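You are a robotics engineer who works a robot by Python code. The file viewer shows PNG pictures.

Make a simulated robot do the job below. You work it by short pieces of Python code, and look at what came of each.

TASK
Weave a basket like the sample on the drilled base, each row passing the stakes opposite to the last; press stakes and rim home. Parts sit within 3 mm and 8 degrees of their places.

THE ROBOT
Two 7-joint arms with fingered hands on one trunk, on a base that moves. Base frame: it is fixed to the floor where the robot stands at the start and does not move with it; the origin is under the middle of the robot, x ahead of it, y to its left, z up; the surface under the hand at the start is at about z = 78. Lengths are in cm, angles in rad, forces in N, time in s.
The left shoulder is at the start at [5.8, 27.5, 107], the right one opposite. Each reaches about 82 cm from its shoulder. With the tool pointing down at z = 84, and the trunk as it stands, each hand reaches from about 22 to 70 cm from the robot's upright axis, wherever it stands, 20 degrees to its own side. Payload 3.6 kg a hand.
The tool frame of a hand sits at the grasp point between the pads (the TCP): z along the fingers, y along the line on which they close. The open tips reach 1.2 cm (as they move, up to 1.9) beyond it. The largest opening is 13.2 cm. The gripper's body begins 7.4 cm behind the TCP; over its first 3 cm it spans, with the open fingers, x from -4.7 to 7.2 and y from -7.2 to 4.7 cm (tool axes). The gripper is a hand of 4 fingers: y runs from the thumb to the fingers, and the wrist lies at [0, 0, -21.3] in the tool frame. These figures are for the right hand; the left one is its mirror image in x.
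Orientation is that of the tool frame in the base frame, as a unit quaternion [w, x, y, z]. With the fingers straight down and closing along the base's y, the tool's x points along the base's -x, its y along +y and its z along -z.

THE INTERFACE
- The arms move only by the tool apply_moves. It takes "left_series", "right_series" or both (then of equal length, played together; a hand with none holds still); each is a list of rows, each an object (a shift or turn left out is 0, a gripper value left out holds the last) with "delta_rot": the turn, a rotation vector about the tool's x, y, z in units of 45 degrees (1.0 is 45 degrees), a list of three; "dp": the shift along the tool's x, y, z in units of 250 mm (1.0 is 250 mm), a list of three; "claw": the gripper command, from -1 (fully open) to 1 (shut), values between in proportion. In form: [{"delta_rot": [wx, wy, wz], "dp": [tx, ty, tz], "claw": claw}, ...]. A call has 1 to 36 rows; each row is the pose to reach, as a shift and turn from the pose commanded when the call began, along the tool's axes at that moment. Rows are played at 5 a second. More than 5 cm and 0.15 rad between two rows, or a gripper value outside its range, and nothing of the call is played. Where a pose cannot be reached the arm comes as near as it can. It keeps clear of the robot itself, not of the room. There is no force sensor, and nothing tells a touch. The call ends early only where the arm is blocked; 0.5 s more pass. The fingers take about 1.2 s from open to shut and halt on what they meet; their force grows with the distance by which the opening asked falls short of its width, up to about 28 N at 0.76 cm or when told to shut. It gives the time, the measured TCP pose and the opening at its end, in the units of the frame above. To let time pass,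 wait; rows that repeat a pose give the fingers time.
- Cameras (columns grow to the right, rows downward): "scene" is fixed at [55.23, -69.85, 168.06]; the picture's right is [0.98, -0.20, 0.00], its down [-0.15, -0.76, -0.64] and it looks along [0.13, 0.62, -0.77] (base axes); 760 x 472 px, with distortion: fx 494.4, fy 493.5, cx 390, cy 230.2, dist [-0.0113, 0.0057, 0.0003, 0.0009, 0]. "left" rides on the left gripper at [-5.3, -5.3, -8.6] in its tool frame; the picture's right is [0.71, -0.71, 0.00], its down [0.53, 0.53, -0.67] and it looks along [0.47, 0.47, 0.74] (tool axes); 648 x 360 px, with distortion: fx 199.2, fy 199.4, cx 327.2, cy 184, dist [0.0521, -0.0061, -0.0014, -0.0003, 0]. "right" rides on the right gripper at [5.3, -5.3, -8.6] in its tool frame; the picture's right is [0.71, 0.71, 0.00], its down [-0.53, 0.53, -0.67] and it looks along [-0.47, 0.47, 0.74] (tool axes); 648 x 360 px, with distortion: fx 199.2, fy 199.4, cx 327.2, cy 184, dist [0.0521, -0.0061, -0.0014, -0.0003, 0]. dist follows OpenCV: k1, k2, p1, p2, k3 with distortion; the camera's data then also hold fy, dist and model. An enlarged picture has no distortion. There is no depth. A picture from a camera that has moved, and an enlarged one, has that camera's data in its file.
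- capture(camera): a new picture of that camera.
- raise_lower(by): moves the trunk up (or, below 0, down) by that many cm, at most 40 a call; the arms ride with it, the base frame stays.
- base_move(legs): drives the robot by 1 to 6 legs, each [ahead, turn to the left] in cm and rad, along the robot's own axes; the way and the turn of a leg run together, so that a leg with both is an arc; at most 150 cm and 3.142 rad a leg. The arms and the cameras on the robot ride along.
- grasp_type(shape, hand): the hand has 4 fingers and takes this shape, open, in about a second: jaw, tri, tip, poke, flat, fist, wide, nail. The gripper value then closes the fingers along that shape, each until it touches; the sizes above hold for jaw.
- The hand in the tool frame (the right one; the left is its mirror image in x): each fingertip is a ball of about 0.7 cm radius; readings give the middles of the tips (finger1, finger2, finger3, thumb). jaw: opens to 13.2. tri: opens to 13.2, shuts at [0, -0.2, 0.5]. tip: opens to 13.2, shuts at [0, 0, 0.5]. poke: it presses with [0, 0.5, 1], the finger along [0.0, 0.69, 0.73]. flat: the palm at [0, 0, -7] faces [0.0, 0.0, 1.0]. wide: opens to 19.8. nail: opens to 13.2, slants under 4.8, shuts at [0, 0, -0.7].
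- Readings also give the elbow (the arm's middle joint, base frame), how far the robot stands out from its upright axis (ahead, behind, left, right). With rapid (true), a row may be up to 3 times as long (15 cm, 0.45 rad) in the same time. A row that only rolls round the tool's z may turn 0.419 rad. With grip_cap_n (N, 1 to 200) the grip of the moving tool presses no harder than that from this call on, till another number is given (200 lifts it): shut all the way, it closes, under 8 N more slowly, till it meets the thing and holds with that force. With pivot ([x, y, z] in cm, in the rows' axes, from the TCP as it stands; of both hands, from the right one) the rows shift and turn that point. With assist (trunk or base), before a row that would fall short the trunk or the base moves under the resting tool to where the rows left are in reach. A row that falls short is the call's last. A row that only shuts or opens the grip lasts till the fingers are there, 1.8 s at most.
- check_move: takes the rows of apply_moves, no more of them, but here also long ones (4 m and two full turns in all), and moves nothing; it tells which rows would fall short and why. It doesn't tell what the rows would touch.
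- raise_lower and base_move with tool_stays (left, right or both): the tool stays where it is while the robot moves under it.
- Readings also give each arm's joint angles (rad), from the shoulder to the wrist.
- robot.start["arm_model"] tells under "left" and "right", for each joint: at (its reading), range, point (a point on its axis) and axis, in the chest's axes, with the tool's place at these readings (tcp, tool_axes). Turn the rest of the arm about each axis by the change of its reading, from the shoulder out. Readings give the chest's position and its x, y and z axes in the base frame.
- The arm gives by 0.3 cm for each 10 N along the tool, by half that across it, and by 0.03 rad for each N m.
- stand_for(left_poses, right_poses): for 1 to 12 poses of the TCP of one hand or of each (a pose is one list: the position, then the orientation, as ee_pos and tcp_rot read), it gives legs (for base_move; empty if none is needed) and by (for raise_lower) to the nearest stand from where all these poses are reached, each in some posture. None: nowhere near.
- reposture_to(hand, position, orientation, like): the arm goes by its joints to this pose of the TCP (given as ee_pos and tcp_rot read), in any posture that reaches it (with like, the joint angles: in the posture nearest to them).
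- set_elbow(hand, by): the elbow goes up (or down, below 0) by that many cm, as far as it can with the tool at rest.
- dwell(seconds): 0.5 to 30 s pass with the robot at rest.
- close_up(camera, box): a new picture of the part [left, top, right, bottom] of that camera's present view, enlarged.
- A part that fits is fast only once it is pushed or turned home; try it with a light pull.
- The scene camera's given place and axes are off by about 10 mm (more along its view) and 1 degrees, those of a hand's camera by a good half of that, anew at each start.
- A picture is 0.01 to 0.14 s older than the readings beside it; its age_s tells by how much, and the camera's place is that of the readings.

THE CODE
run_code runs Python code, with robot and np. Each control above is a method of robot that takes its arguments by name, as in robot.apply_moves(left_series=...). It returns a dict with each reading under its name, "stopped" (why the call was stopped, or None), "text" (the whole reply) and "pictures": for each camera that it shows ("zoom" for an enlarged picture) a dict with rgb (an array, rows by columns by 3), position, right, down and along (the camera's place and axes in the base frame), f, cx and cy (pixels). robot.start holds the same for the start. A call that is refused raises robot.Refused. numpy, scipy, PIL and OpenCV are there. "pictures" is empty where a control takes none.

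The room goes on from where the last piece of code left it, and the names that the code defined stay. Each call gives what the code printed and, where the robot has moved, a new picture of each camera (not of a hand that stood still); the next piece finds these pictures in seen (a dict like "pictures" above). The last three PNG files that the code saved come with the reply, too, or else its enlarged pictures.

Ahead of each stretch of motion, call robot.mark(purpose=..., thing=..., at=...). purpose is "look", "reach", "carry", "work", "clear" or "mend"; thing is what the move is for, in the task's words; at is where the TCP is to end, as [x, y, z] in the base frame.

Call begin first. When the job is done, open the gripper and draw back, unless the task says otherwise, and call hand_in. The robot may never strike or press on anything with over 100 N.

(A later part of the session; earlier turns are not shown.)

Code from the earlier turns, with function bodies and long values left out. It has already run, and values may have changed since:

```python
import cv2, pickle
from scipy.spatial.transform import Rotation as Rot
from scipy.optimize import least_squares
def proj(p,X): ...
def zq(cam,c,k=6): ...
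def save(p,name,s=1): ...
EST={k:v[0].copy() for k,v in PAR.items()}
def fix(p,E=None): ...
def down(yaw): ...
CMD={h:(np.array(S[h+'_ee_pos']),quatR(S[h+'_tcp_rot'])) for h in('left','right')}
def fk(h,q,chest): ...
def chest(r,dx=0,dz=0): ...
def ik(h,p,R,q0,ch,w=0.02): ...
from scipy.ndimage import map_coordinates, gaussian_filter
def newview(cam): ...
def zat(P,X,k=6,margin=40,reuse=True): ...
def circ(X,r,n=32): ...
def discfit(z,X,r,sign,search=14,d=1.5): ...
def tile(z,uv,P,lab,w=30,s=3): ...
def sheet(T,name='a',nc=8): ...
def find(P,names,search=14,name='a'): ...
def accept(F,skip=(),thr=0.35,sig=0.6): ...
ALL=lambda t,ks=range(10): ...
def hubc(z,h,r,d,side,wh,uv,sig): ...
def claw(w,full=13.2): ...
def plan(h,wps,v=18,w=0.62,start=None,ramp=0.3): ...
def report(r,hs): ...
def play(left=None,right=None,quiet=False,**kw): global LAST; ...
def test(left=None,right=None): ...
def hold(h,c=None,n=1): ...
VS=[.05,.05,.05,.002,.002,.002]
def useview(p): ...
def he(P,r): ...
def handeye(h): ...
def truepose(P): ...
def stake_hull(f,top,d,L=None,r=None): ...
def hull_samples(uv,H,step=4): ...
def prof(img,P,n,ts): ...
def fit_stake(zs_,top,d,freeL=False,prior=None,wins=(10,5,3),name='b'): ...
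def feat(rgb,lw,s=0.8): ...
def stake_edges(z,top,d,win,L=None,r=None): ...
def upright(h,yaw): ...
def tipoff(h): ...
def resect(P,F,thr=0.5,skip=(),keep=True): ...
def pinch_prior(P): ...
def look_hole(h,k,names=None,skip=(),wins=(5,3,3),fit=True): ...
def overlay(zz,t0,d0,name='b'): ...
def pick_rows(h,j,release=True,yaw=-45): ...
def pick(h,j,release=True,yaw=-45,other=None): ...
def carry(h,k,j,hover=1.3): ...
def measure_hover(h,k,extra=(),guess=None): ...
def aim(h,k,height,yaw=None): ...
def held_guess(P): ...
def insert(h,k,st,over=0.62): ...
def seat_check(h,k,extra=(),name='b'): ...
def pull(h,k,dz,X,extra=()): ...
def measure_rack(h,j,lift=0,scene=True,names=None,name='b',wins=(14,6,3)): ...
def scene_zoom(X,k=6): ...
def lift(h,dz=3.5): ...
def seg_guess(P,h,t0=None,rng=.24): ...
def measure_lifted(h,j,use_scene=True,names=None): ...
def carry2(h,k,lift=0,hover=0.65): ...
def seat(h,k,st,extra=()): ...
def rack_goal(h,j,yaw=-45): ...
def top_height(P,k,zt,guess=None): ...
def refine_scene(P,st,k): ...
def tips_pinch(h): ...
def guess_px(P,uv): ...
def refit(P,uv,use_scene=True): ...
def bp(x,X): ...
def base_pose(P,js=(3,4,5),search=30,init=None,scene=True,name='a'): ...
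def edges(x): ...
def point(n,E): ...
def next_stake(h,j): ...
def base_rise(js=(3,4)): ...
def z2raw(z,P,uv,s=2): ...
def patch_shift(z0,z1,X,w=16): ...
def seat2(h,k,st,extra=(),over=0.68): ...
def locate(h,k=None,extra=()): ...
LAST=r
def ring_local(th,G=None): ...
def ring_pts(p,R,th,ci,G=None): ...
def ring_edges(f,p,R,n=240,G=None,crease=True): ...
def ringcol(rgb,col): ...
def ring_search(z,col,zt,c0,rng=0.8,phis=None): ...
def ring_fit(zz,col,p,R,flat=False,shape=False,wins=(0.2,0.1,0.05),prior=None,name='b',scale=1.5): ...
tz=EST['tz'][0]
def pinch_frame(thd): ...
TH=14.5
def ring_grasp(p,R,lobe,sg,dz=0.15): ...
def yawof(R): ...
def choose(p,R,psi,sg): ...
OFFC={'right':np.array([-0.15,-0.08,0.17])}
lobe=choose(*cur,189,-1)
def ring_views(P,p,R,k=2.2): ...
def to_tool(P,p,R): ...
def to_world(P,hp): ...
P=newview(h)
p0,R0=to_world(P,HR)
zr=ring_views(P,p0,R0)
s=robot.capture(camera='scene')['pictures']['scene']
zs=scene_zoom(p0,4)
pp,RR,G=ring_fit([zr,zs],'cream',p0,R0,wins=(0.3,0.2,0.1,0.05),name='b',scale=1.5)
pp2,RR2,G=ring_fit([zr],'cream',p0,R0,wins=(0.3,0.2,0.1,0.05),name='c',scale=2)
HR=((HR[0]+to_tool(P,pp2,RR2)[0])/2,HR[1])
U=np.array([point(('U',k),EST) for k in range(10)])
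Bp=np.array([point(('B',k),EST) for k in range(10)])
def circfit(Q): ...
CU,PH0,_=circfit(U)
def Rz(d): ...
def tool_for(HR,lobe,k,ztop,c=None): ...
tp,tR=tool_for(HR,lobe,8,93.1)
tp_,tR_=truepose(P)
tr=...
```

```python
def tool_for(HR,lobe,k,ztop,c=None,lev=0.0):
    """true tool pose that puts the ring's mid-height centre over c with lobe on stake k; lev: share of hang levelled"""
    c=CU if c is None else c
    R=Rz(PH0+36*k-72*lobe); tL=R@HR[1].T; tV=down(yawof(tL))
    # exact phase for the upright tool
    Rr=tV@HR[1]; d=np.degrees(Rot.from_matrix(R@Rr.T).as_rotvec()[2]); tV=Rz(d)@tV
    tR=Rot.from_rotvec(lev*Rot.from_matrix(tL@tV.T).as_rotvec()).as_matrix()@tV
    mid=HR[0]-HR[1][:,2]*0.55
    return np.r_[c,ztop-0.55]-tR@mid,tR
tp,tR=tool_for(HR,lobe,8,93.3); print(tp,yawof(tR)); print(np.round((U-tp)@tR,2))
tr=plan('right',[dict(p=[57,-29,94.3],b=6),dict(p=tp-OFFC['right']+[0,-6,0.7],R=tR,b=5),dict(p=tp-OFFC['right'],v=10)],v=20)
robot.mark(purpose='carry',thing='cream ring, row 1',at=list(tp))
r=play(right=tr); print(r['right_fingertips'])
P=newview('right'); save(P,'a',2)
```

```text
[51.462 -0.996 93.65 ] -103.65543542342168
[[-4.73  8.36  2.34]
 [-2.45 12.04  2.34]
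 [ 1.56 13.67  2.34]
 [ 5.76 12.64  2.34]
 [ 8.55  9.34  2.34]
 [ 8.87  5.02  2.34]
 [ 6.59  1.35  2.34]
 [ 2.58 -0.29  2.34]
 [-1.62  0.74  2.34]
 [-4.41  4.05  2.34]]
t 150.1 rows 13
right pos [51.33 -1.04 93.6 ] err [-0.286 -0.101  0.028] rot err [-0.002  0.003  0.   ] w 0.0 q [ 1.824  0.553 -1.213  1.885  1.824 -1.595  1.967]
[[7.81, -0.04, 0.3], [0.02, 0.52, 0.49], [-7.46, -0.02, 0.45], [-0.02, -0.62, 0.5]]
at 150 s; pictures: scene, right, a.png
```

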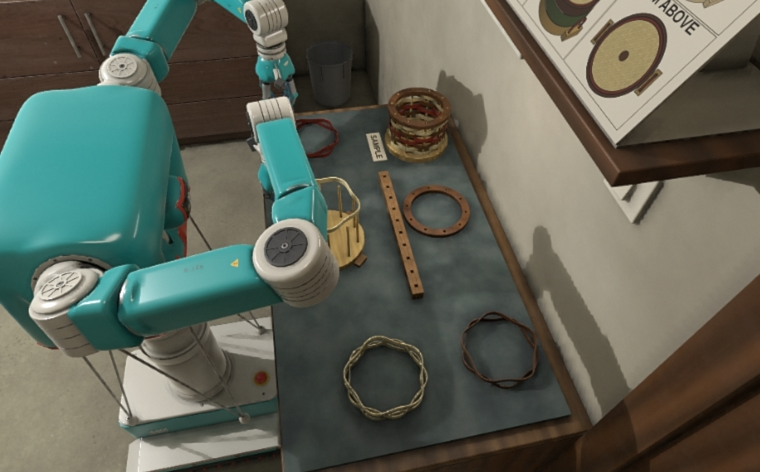

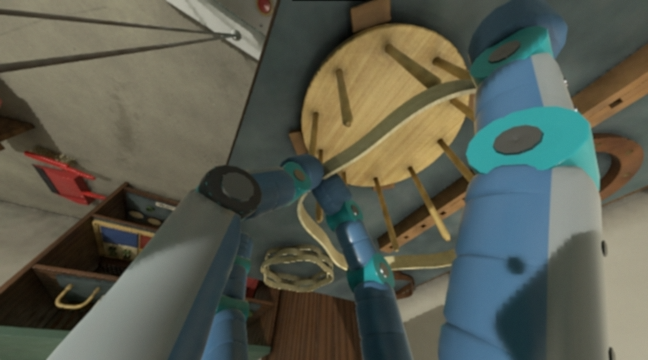

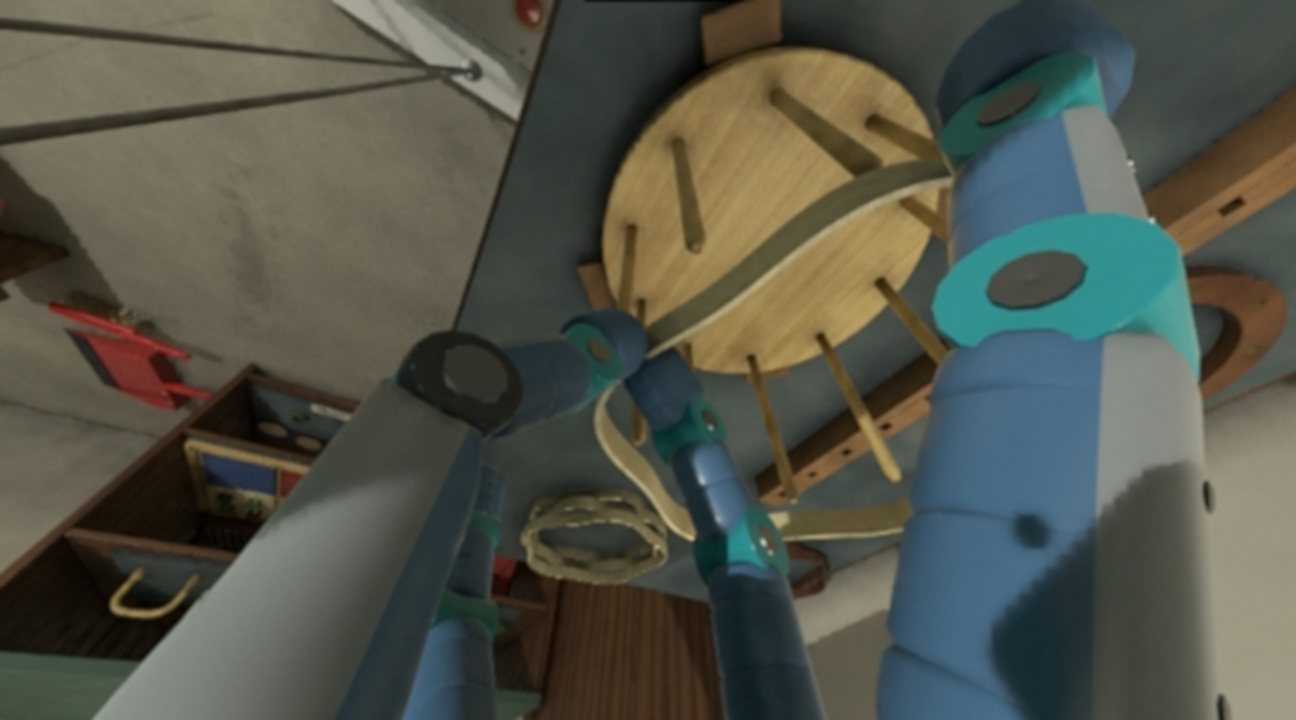

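```python
def woodcol(rgb):
    a=rgb.astype(float)+1; r,g,b=a[...,0],a[...,1],a[...,2]
    return (r>1.35*b)&(g>0.68*r)&(r>=1.04*g)
def stake_edges(f,zlo,step=0.4,rim=True):
    X=[];N=[];K=[]
    for k in range(10):
        for z in np.arange(zlo,90.7,step):
            c=np.r_[U[k,:2],z]; d=c[:2]-f['position'][:2]; L=np.linalg.norm(d)
            if L<1.2: continue
            d/=L; n=np.array([-d[1],d[0]]); s=0.3/L
            for sg in(1,-1):
                m=sg*n*np.sqrt(1-s*s)-d*s; X.append(c+np.r_[0.3*m,0]); N.append([0,0,1.]); K.append((k,sg))
    X=np.array(X); N=np.array(N); K=np.array(K)
    uv=proj(f,X); t=proj(f,X+N*0.02)-uv; nn=np.c_[t[:,1],-t[:,0]]; nn/=np.linalg.norm(nn,axis=1)[:,None]+1e-9
    cen=proj(f,np.c_[U[K[:,0],:2],X[:,2]]); nn*=np.sign(((uv-cen)*nn).sum(1))[:,None]
    if rim:
        a=np.radians(np.arange(0,360,4.)); Xr=np.c_[CU[0]+8.4*np.cos(a),CU[1]+8.4*np.sin(a),0*a+81.127]; er=np.c_[np.cos(a),np.sin(a),0*a]
        vis=((Xr-f['position'])*er).sum(1)>0.5; Xr=Xr[vis]; er=er[vis]
        if len(Xr):
            u2=proj(f,Xr); t=proj(f,Xr+np.c_[-er[:,1],er[:,0],0*er[:,0]]*.02)-u2; n2=np.c_[t[:,1],-t[:,0]]; n2/=np.linalg.norm(n2,axis=1)[:,None]+1e-9
            n2*=np.sign(((proj(f,Xr+er*.05)-u2)*n2).sum(1))[:,None]
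            X=np.r_[X,Xr]; uv=np.r_[uv,u2]; nn=np.r_[nn,n2]; K=np.r_[K,np.tile([[10,0]],(len(Xr),1))]
    H,W=f['rgb'].shape[:2]; dep=(X-f['position'])@f['along']
    m=(uv[:,0]>4)&(uv[:,0]<W-5)&(uv[:,1]>4)&(uv[:,1]<H-5)&(dep>2)
    return X[m],uv[m],nn[m],K[m],dep[m]
def stake_resect(P,zz,zlo=81.6,wins=(0.28,0.15,0.08),name='c',rim=True,scale=1.5):
    key='V'+P['view']; EST.setdefault(key,np.zeros(6))
    Fes=[feat(z['rgb'],0.7) for z in zz]; Ms=[woodcol(gaussian_filter(z['rgb'].astype(float),(.8,.8,0))).astype(float) for z in zz]
    for w in wins:
        E=[]
        for z,Fe,M in zip(zz,Fes,Ms):
            f=fix(z); X,uv,nn,K,dep=stake_edges(f,zlo,rim=rim)
            win=np.maximum(w*f['f']/dep,2.0); ts=np.arange(-win.max()-3,win.max()+3.01,.25)
            A=prof(Fe,uv,nn,ts); g=np.linalg.norm(A[:,8:]-A[:,:-8],axis=2); tt=ts[4:-4]
            Q=uv[:,None,:]+nn[:,None,:]*(tt-2.5)[None,:,None]; ins=map_coordinates(M,[Q[...,1],Q[...,0]],order=1,mode='nearest')>0.5
            g=g*ins*(np.abs(tt)[None]<=win[:,None])*np.exp(-0.5*(tt[None]/win[:,None])**2); k=g.argmax(1); ok=(g.max(1)>7)&(np.abs(tt[k])<win-0.3)
            E.append((X[ok],(uv+nn*tt[k][:,None])[ok],nn[ok],K[ok],dep[ok]))
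        def raw(x):
            D=dict(EST); D[key]=x
            return np.concatenate([((proj(fix(z,D),e[0])-e[1])*e[2]).sum(1) for z,e in zip(zz,E)])
        def res(x):
            r=raw(x); return np.r_[np.sign(r)*np.sqrt(np.log1p(r**2))/1.0,x/np.array(VS)]
        s=least_squares(res,EST[key],x_scale=[.02]*3+[.002]*3); EST[key]=s.x; r=raw(s.x)
    T=[]
    for z,e in zip(zz,E):
        im=cv2.resize(z['rgb'],None,fx=scale,fy=scale,interpolation=cv2.INTER_CUBIC)
        for q in stake_edges(fix(z),zlo,rim=rim)[1]: cv2.circle(im,tuple(int(round(a)) for a in (q+.5)*scale-.5),1,(0,255,255),-1)
        for q in e[1]: cv2.circle(im,tuple(int(round(a)) for a in (q+.5)*scale-.5),1,(255,0,255),-1)
        for q in proj(fix(z),U): 
            if np.abs(q).max()<1e4: cv2.circle(im,tuple(int(round(a)) for a in (q+.5)*scale-.5),3,(0,255,0),1)
        T.append(im)
    if name: save(np.vstack(T),name)
    tp,tR=truepose(P); h=P['cam']
    print('stakes: n',len(r),'med px %.2f'%np.median(np.abs(r)),'V',s.x,'true-cmd',tp-CMD[h][0],'rot',Rot.from_matrix(tR@CMD[h][1].T).as_rotvec())
    return tp,tR
print(VS)
def vz(P,c,k):
    z=zq(P['cam'],c,k); z['view']=P['view']; return z
z1=vz(P,(390,95),3); z2=vz(P,(385,205),3)
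tp,tR=stake_resect(P,[z1,z2])
p0,R0=to_world(P,HR); pp,RR,G=ring_fit([z1,z2],'cream',p0,R0,wins=(0.12,0.06),name='b')
print(p0,to_tool(P,pp,RR)[0],HR[0]); print('mid-height centre - stakes centre',(pp-0.55*RR[:,2])[:2]-CU,'phase wanted',(PH0+288)%72)
```

```text
[0.08, 0.08, 0.08, 0.002, 0.002, 0.002]
stakes: n 383 med px 0.59 V [-0.011  0.003 -0.017 -0.005 -0.005  0.006] true-cmd [-0.19   0.015  0.174] rot [-0.004  0.002 -0.007]
ring centre [58.494 -0.595 93.284] phase 53.9 normal [0.039 0.018 0.999] n [58, 147] med px 0.29 
[58.438 -0.543 93.379] [2.04  6.777 0.444] [2.077 6.71  0.35 ]
mid-height centre - stakes centre [ 0.02 -0.04] phase wanted 54.135269320820555
at 150 s; pictures: c.png, b.png
```

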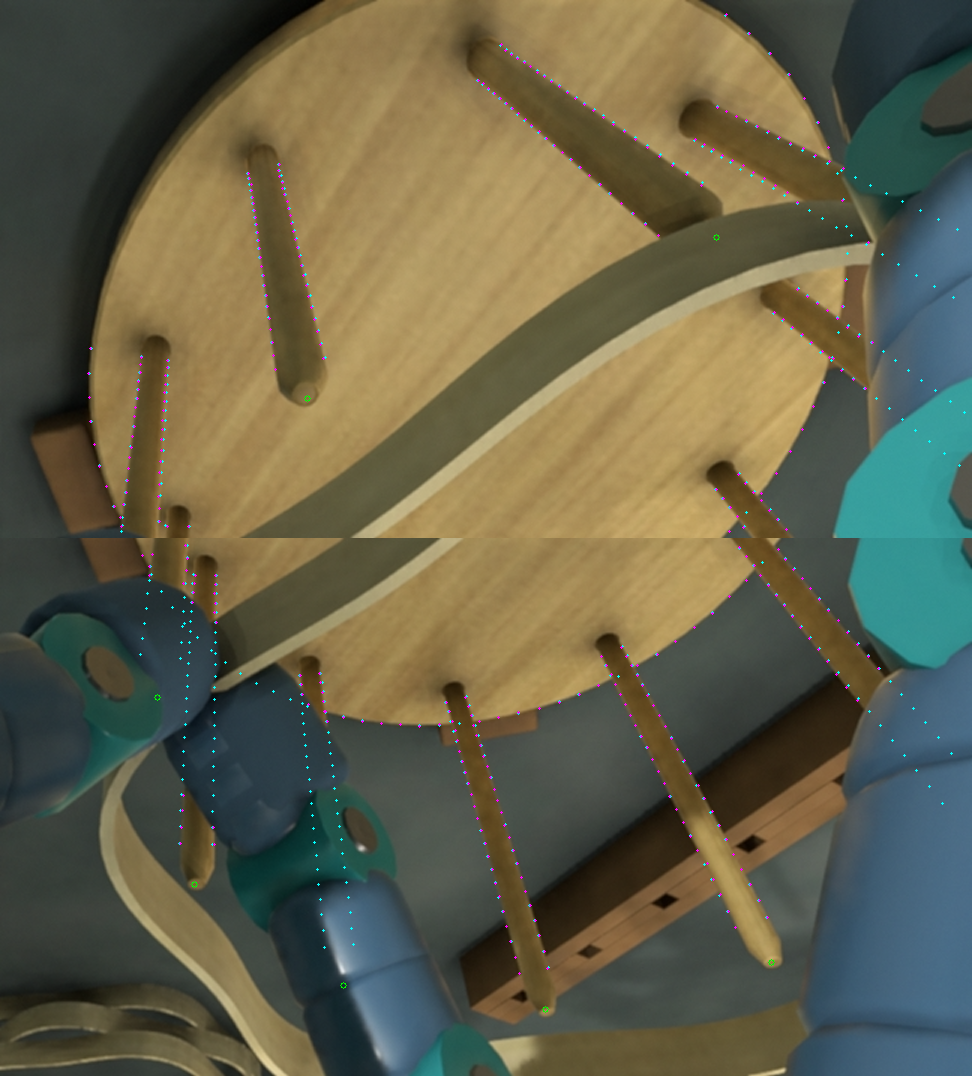

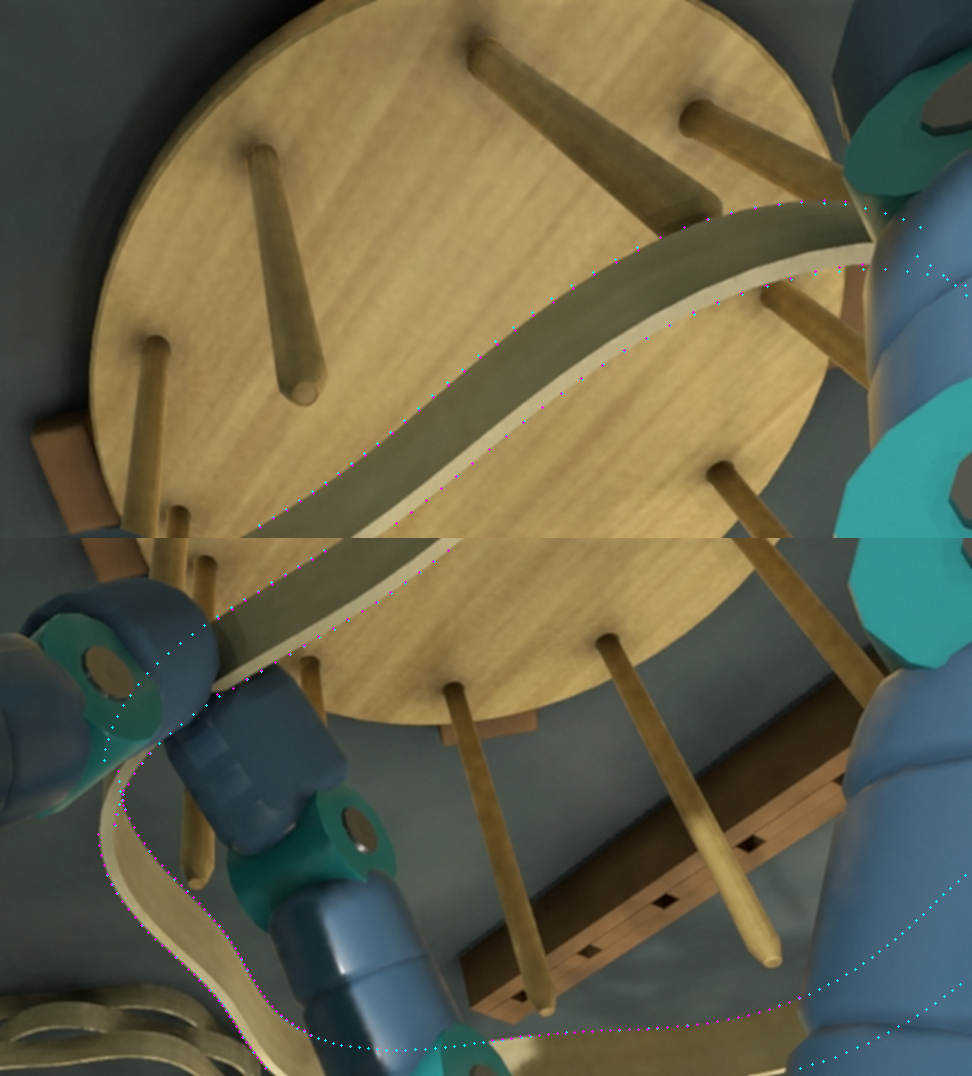

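```python
p1=CMD['right'][0]+np.array([0.0,0.01,0]); p1[2]=88.8
robot.mark(purpose='carry',thing='cream ring, row 1',at=list(p1))
r=play(right=plan('right',[dict(p=p1-[0,0,88.8-91.0],v=4),dict(p=p1,v=6)])); print(r['right_fingertips'])
P=newview('right'); save(P,'a',2)
z1=vz(P,(390,95),3); z2=vz(P,(385,205),3)
tp,tR=stake_resect(P,[z1,z2],name=None)
p0,R0=to_world(P,HR); pp,RR,G=ring_fit([z1,z2],'cream',p0,R0,wins=(0.12,0.06),name='b')
print(p0,to_tool(P,pp,RR)[0],HR[0]); print('mid-height centre - stakes centre',(pp-0.55*RR[:,2])[:2]-CU)
```

```text
t 151.8 rows 7
right pos [51.44 -1.01 88.98] err [-0.176 -0.081  0.18 ] rot err [0.    0.003 0.   ] w 0.0 q [ 1.763  0.534 -1.297  1.916  1.731 -1.517  1.981]
[[7.81, -0.04, 0.3], [0.02, 0.52, 0.49], [-7.46, -0.02, 0.45], [-0.02, -0.62, 0.5]]
stakes: n 236 med px 0.57 V [ 0.013 -0.195 -0.099 -0.003 -0.006  0.005] true-cmd [-0.167  0.064  0.254] rot [-0.002  0.003 -0.008]
ring centre [58.521 -0.543 88.58 ] phase 53.8 normal [0.041 0.017 0.999] n [54, 133] med px 0.38 
[58.461 -0.484 88.683] [2.034 6.782 0.453] [2.077 6.71  0.35 ]
mid-height centre - stakes centre [0.045 0.012]
at 152 s; pictures: scene, right, a.png, b.png
```

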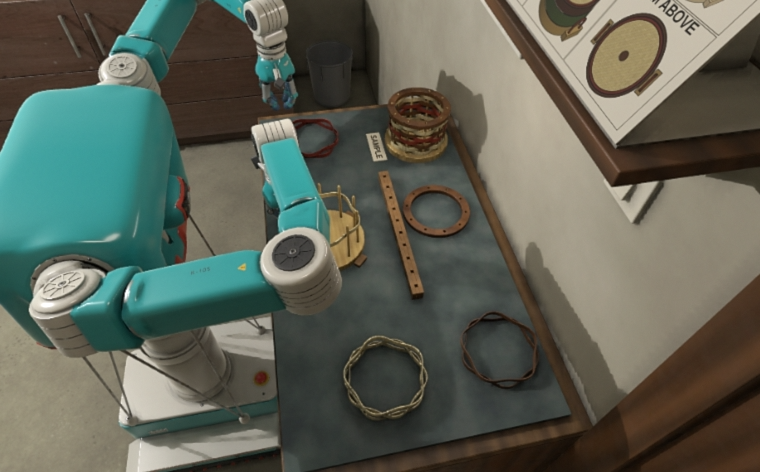

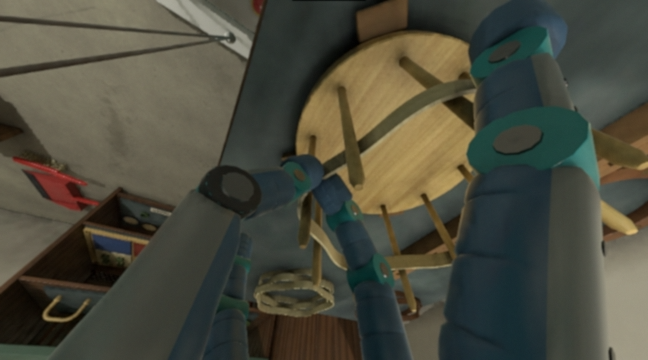

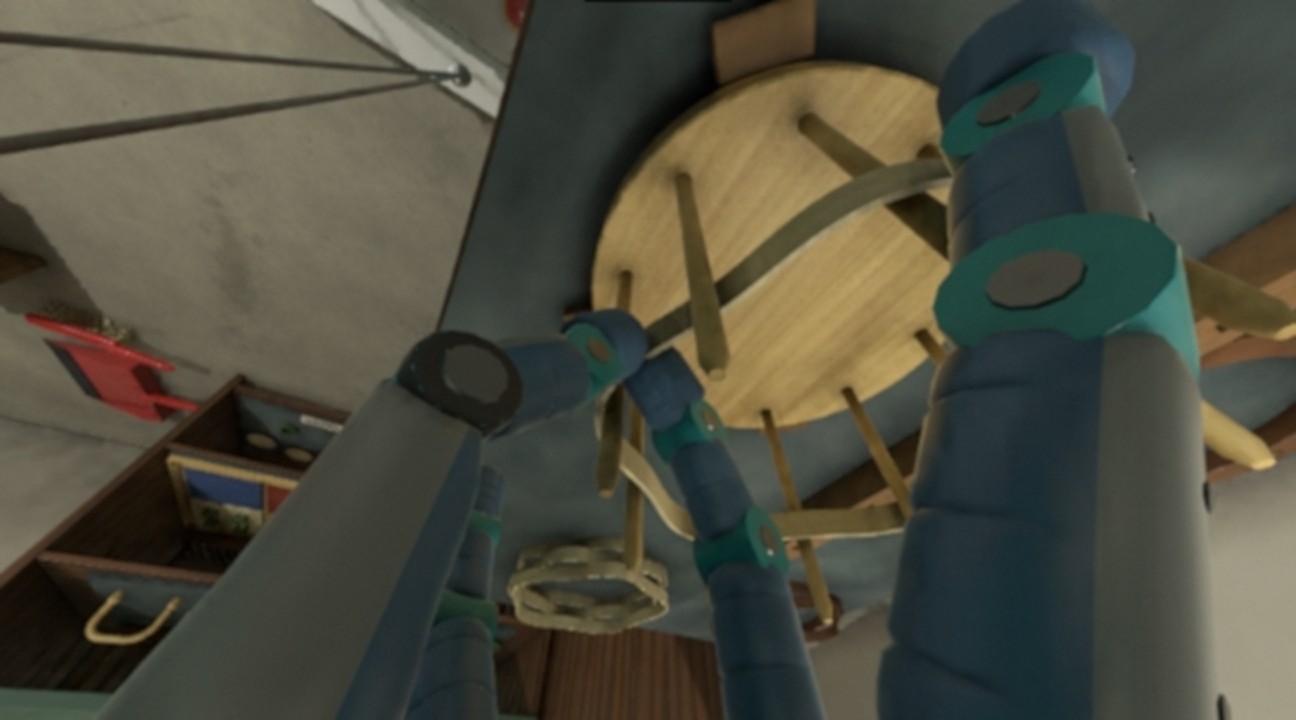

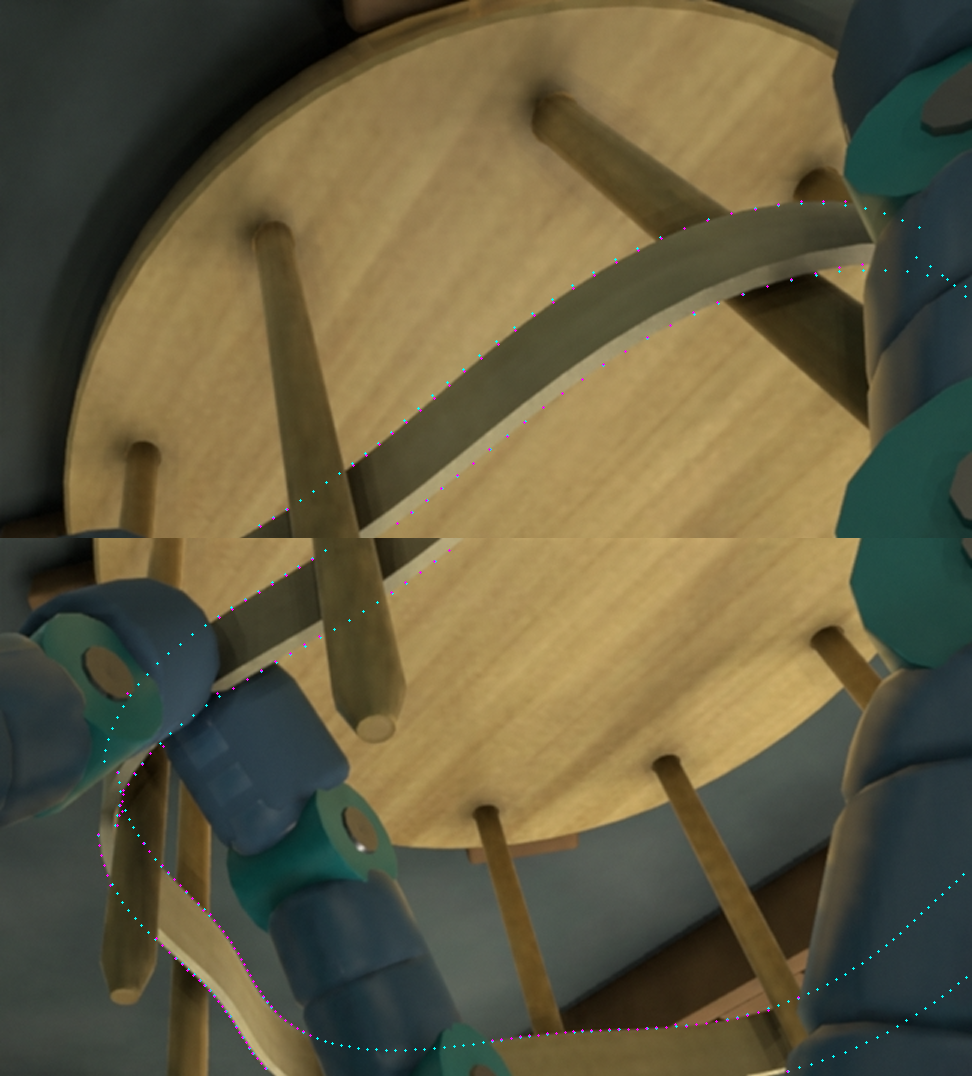

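```python
p1=CMD['right'][0].copy(); p1[2]=84.8
robot.mark(purpose='carry',thing='cream ring, row 1',at=list(p1))
r=play(right=plan('right',[dict(p=p1,v=5)])); print(r['right_fingertips'])
P=newview('right'); save(P,'a',2)
```

```text
t 153.3 rows 6
right pos [51.44 -0.9  84.84] err [-0.176  0.029  0.04 ] rot err [0.001 0.006 0.   ] w 0.0 q [ 1.698  0.508 -1.356  1.927  1.644 -1.468  1.997]
[[7.81, -0.04, 0.3], [0.02, 0.52, 0.49], [-7.46, -0.02, 0.45], [-0.02, -0.62, 0.5]]
at 153 s; pictures: scene, right, a.png
```

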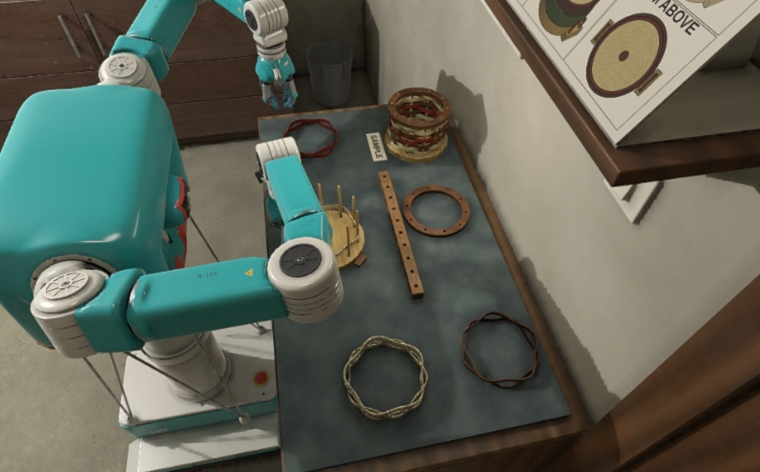

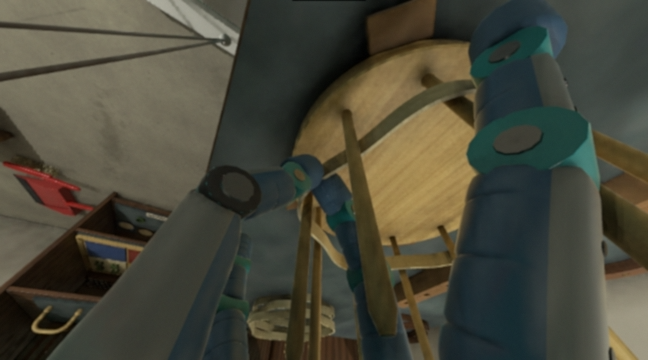

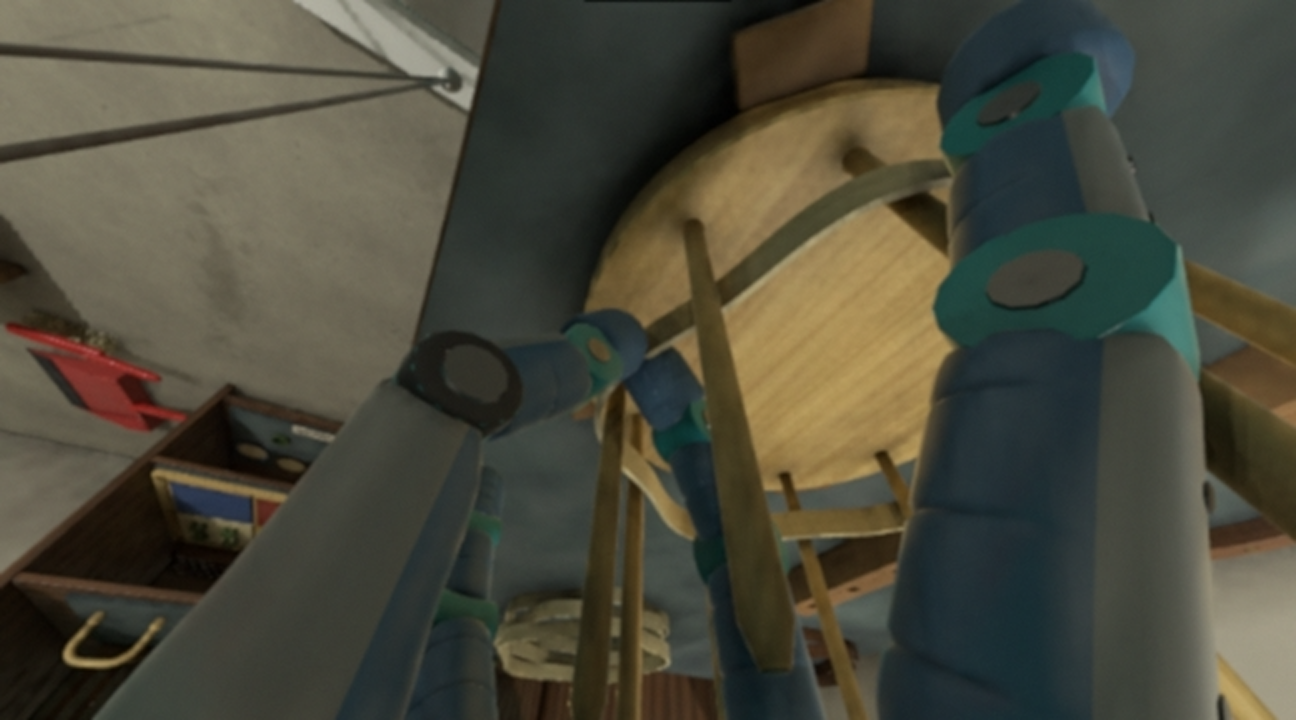

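```python
zc=scene_zoom([65,-34.3,82],5)
p2,R2=ring_search(zc,'cream',tz+3.3,(65,-34.3),rng=0.6)
p2,R2,G=ring_fit([zc],'cream',p2,R2,flat=True,wins=(0.1,0.06),prior=lambda p,R:np.array([(p[2]-tz-3.3)/0.01]),name='b',scale=2)
```

```text
search [  4.491  65.    -34.4    24.   ] runner-up (other phase) [  3.283  64.8   -34.7    60.   ]
ring centre [ 65.023 -34.379  82.659] phase 23.7 normal [-0.    -0.001  1.   ] n [455] med px 0.20
at 153 s; pictures: b.png
```

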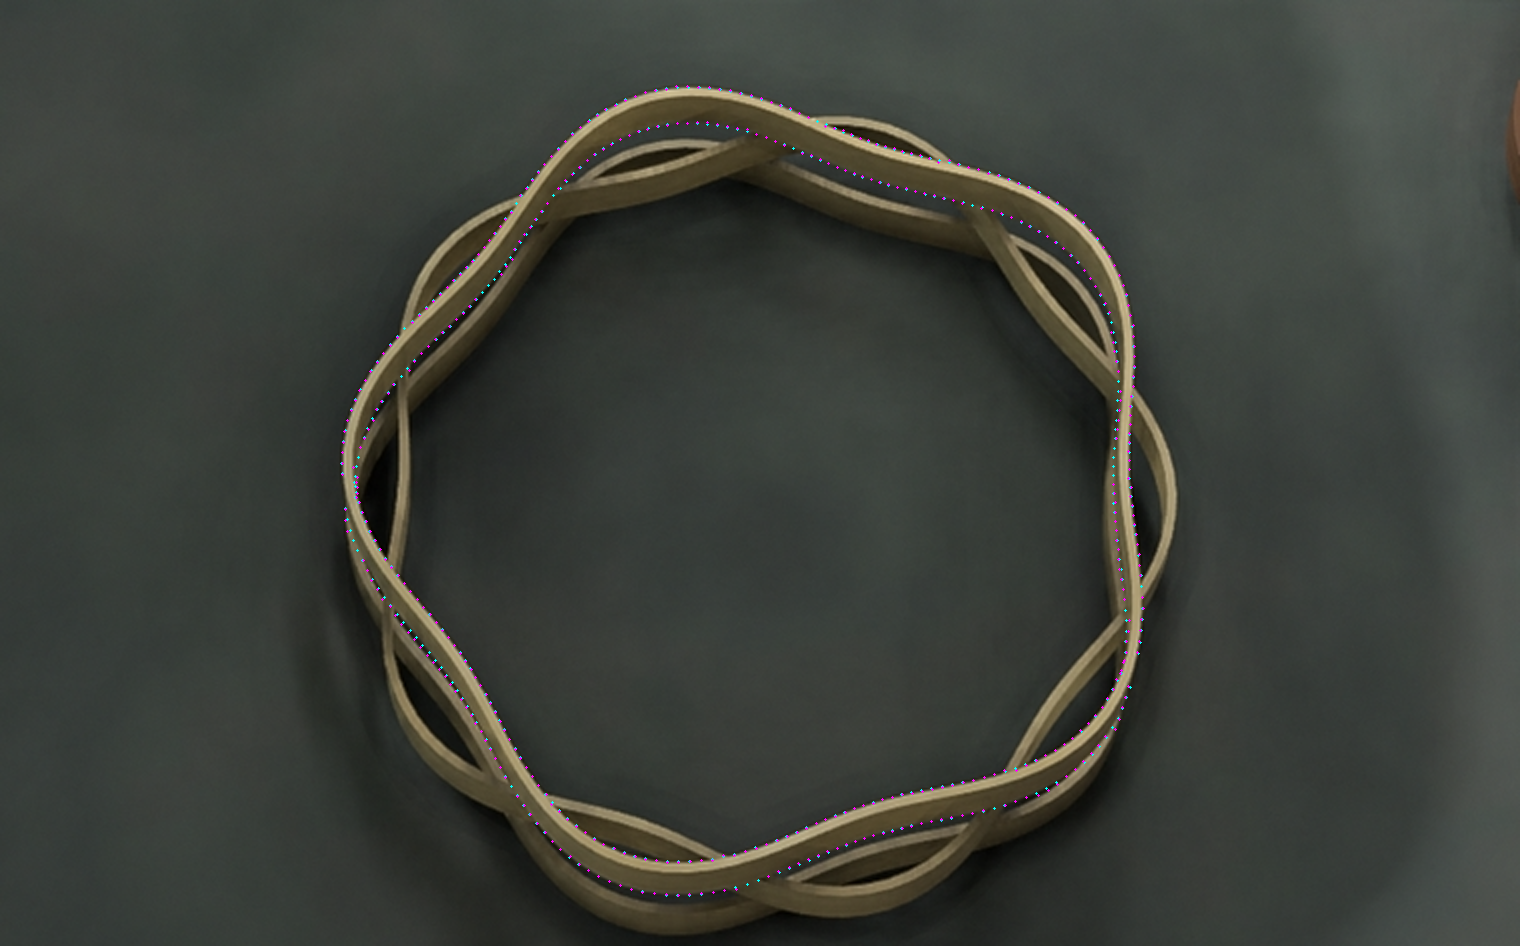

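```python
OPEN=claw(1.6)
def release_rows(h,ztop=93.4):
    return hold(h,OPEN,1)
lobe=choose(p2,R2,220,-1); X,Rt=ring_grasp(p2,R2,lobe,-1,dz=0.17); Rt=down(yawof(Rt)); print(lobe,X,yawof(Rt))
Xc=X-np.array([-0.12,-0.05,0.13])
robot.mark(purpose='clear',thing='cream ring, row 1',at=list(CMD['right'][0]))
r=play(right=hold('right',OPEN,1)); print(r['right_fingertips'])
P=newview('right'); save(P,'a',2)
c0=CMD['right'][0]
tr=plan('right',[dict(p=[c0[0],c0[1],95.0],b=1.8,v=14),dict(p=[c0[0]+2,-14,94.5],b=6),dict(p=Xc+[0,0,5],R=Rt,b=3.5),dict(p=Xc+[0,0,1.6],v=10),dict(p=Xc,v=4)],v=22)
for a in tr: print(a[0],round(yawof(a[1])))
print(test(right=tr))
```

```text
3 [ 59.983 -39.451  82.825] -63.262361246497974
t 154.8 rows 1
right pos [51.43 -0.91 84.86] err [-0.186  0.019  0.06 ] rot err [0.    0.003 0.   ] w 1.56 q [ 1.698  0.508 -1.356  1.927  1.644 -1.468  1.997]
[[9.18, -0.01, -0.52], [0.03, 1.39, 0.55], [-9.61, 0.0, -0.95], [-0.01, -1.45, 0.46]]
[51.616 -0.929 85.713] -104
[51.616 -0.929 88.225] -104
[51.616 -0.929 90.964] -104
[51.622 -0.969 93.702] -104
[52.096 -4.069 94.88 ] -104
[52.747 -8.321 94.717] -104
[ 53.477 -12.548  94.368] -104
[ 54.348 -16.707  93.684] -99
[ 55.346 -20.774  92.685] -93
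[ 56.377 -24.811  91.604] -86
[ 57.408 -28.849  90.522] -80
[ 58.439 -32.886  89.44 ] -74
[ 59.47  -36.924  88.359] -67
[ 60.085 -39.332  86.649] -63
[ 60.103 -39.401  84.698] -63
[ 60.103 -39.401  83.673] -63
[ 60.103 -39.401  82.956] -63
[ 60.103 -39.401  82.695] -63
True
at 155 s; pictures: scene, right, a.png
```

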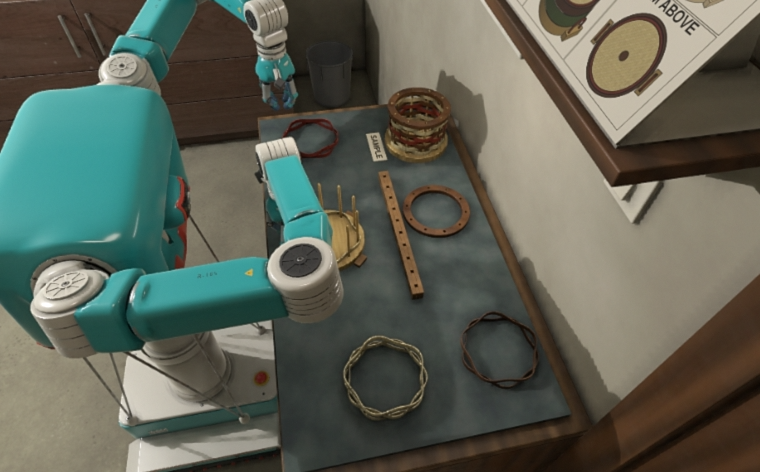

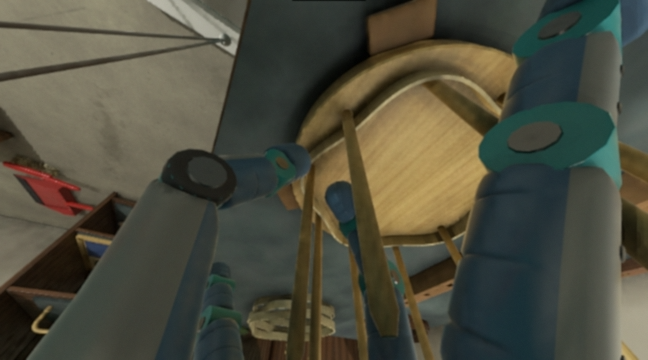

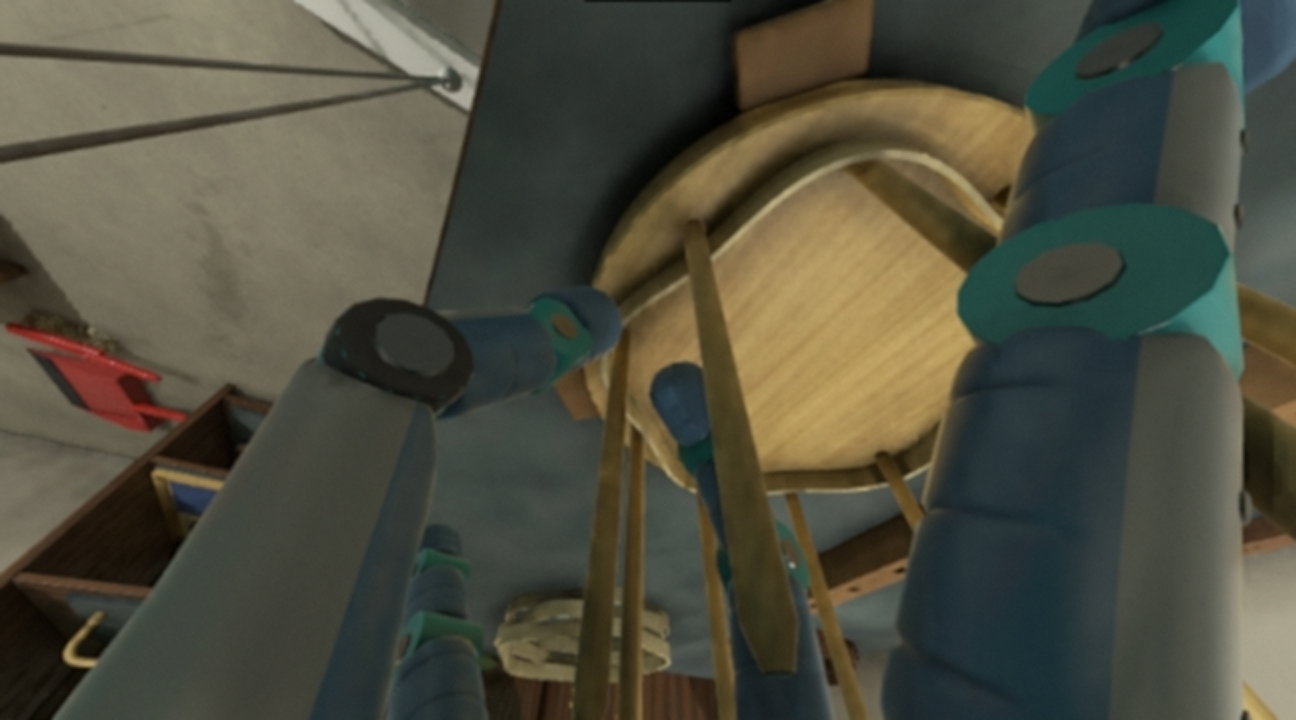

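```python
r=robot.capture(camera='right'); print(r['text'][:900])
z1=vz(P,(560,150),2.5); save(z1,'a',2)
zs=scene_zoom([58.4,-0.5,86],5); save(zs,'b',2)
```

```text
taken
at 155 s; pictures: a.png, b.png
```

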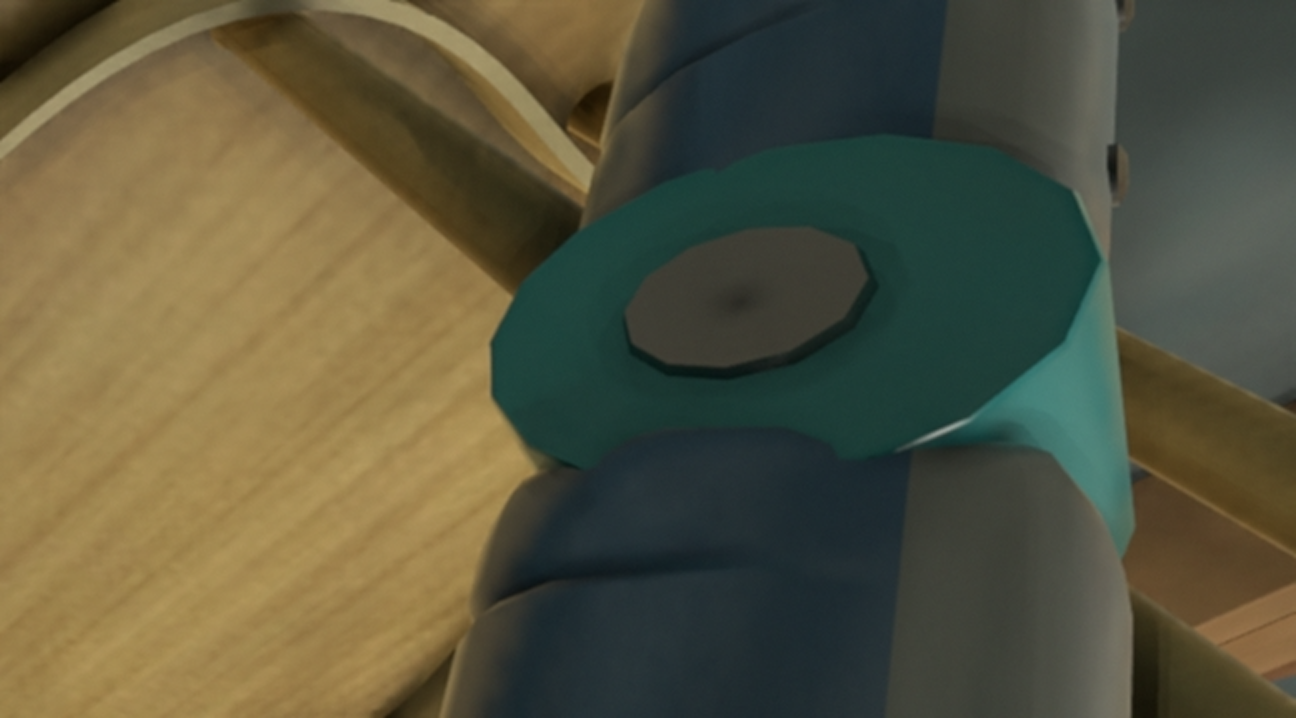

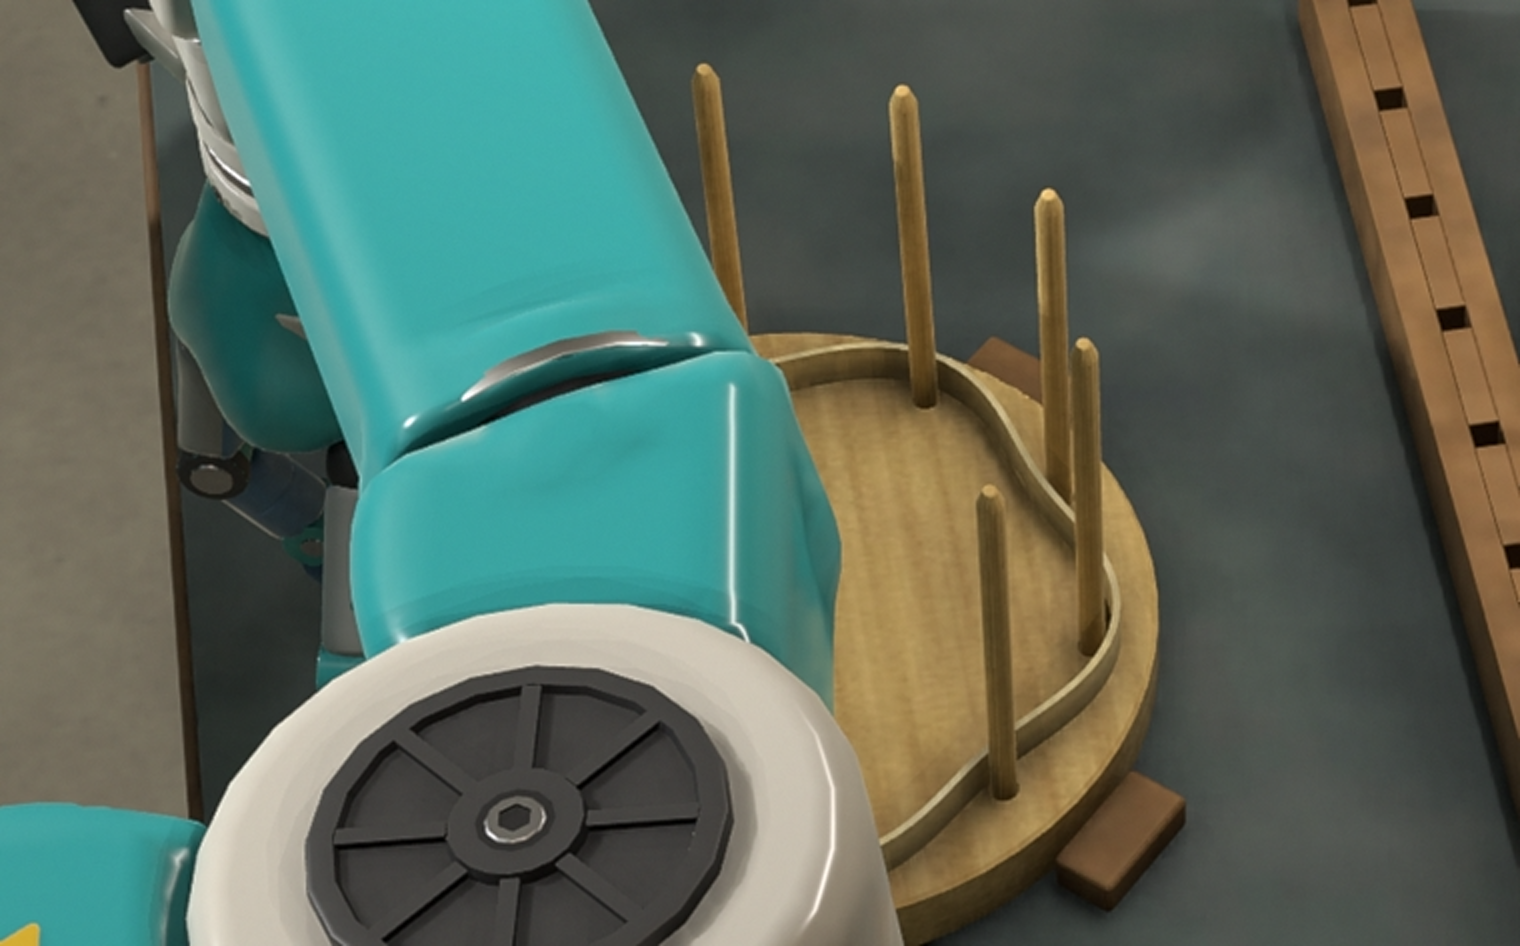

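```python
c0=CMD['right'][0]; away=-CMD['right'][1][:,1]*0.25
up=[dict(p=c0+away+[0,0,0.8],v=6),dict(p=[c0[0]+away[0],c0[1]+away[1],95.0],b=1.8,v=14)]
tr=plan('right',up+[dict(p=[c0[0]+2,-14,94.5],b=6),dict(p=Xc+[0,0,5],R=Rt,b=3.5),dict(p=Xc+[0,0,1.6],v=10),dict(p=Xc,v=4)],v=22)
robot.mark(purpose='reach',thing='cream ring, row 2',at=list(X))
r=play(right=tr); print(r['right_fingertips'])
P=newview('right'); save(P,'a',2)
zr=ring_views(P,p2,R2); pp,RR,G=ring_fit([zr],'cream',p2,R2,flat=True,wins=(0.15,0.08,0.05),name='b',scale=2); HR0=to_tool(P,pp,RR); print(HR0)
C,Rp=pinch_frame(-TH+72*lobe); print('pinch point in tool',HR0[0]+HR0[1]@C)
zs=scene_zoom([58.4,-0.5,86],5); save(zs,'c',2)
```

```text
t 159.1 rows 19
right pos [ 60.03 -39.64  82.84] err [-0.073 -0.239  0.145] rot err [0.    0.004 0.001] w 1.56 q [ 1.21   1.492 -1.182  1.922  1.646 -1.412  0.237]
[[9.17, 0.02, -0.64], [0.03, 1.39, 0.55], [-9.41, -0.03, -0.63], [-0.01, -1.45, 0.46]]
ring centre [ 64.952 -34.304  82.615] phase 23.5 normal [-0. -0.  1.] n [249] med px 0.23 
(array([2.254, 6.872, 0.153]), array([[-0.058,  0.998,  0.004],
       [ 0.998,  0.058, -0.005],
       [-0.005,  0.004, -1.   ]]))
pinch point in tool [0.026 0.078 0.178]
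at 159 s; pictures: scene, right, a.png, b.png, c.png
```

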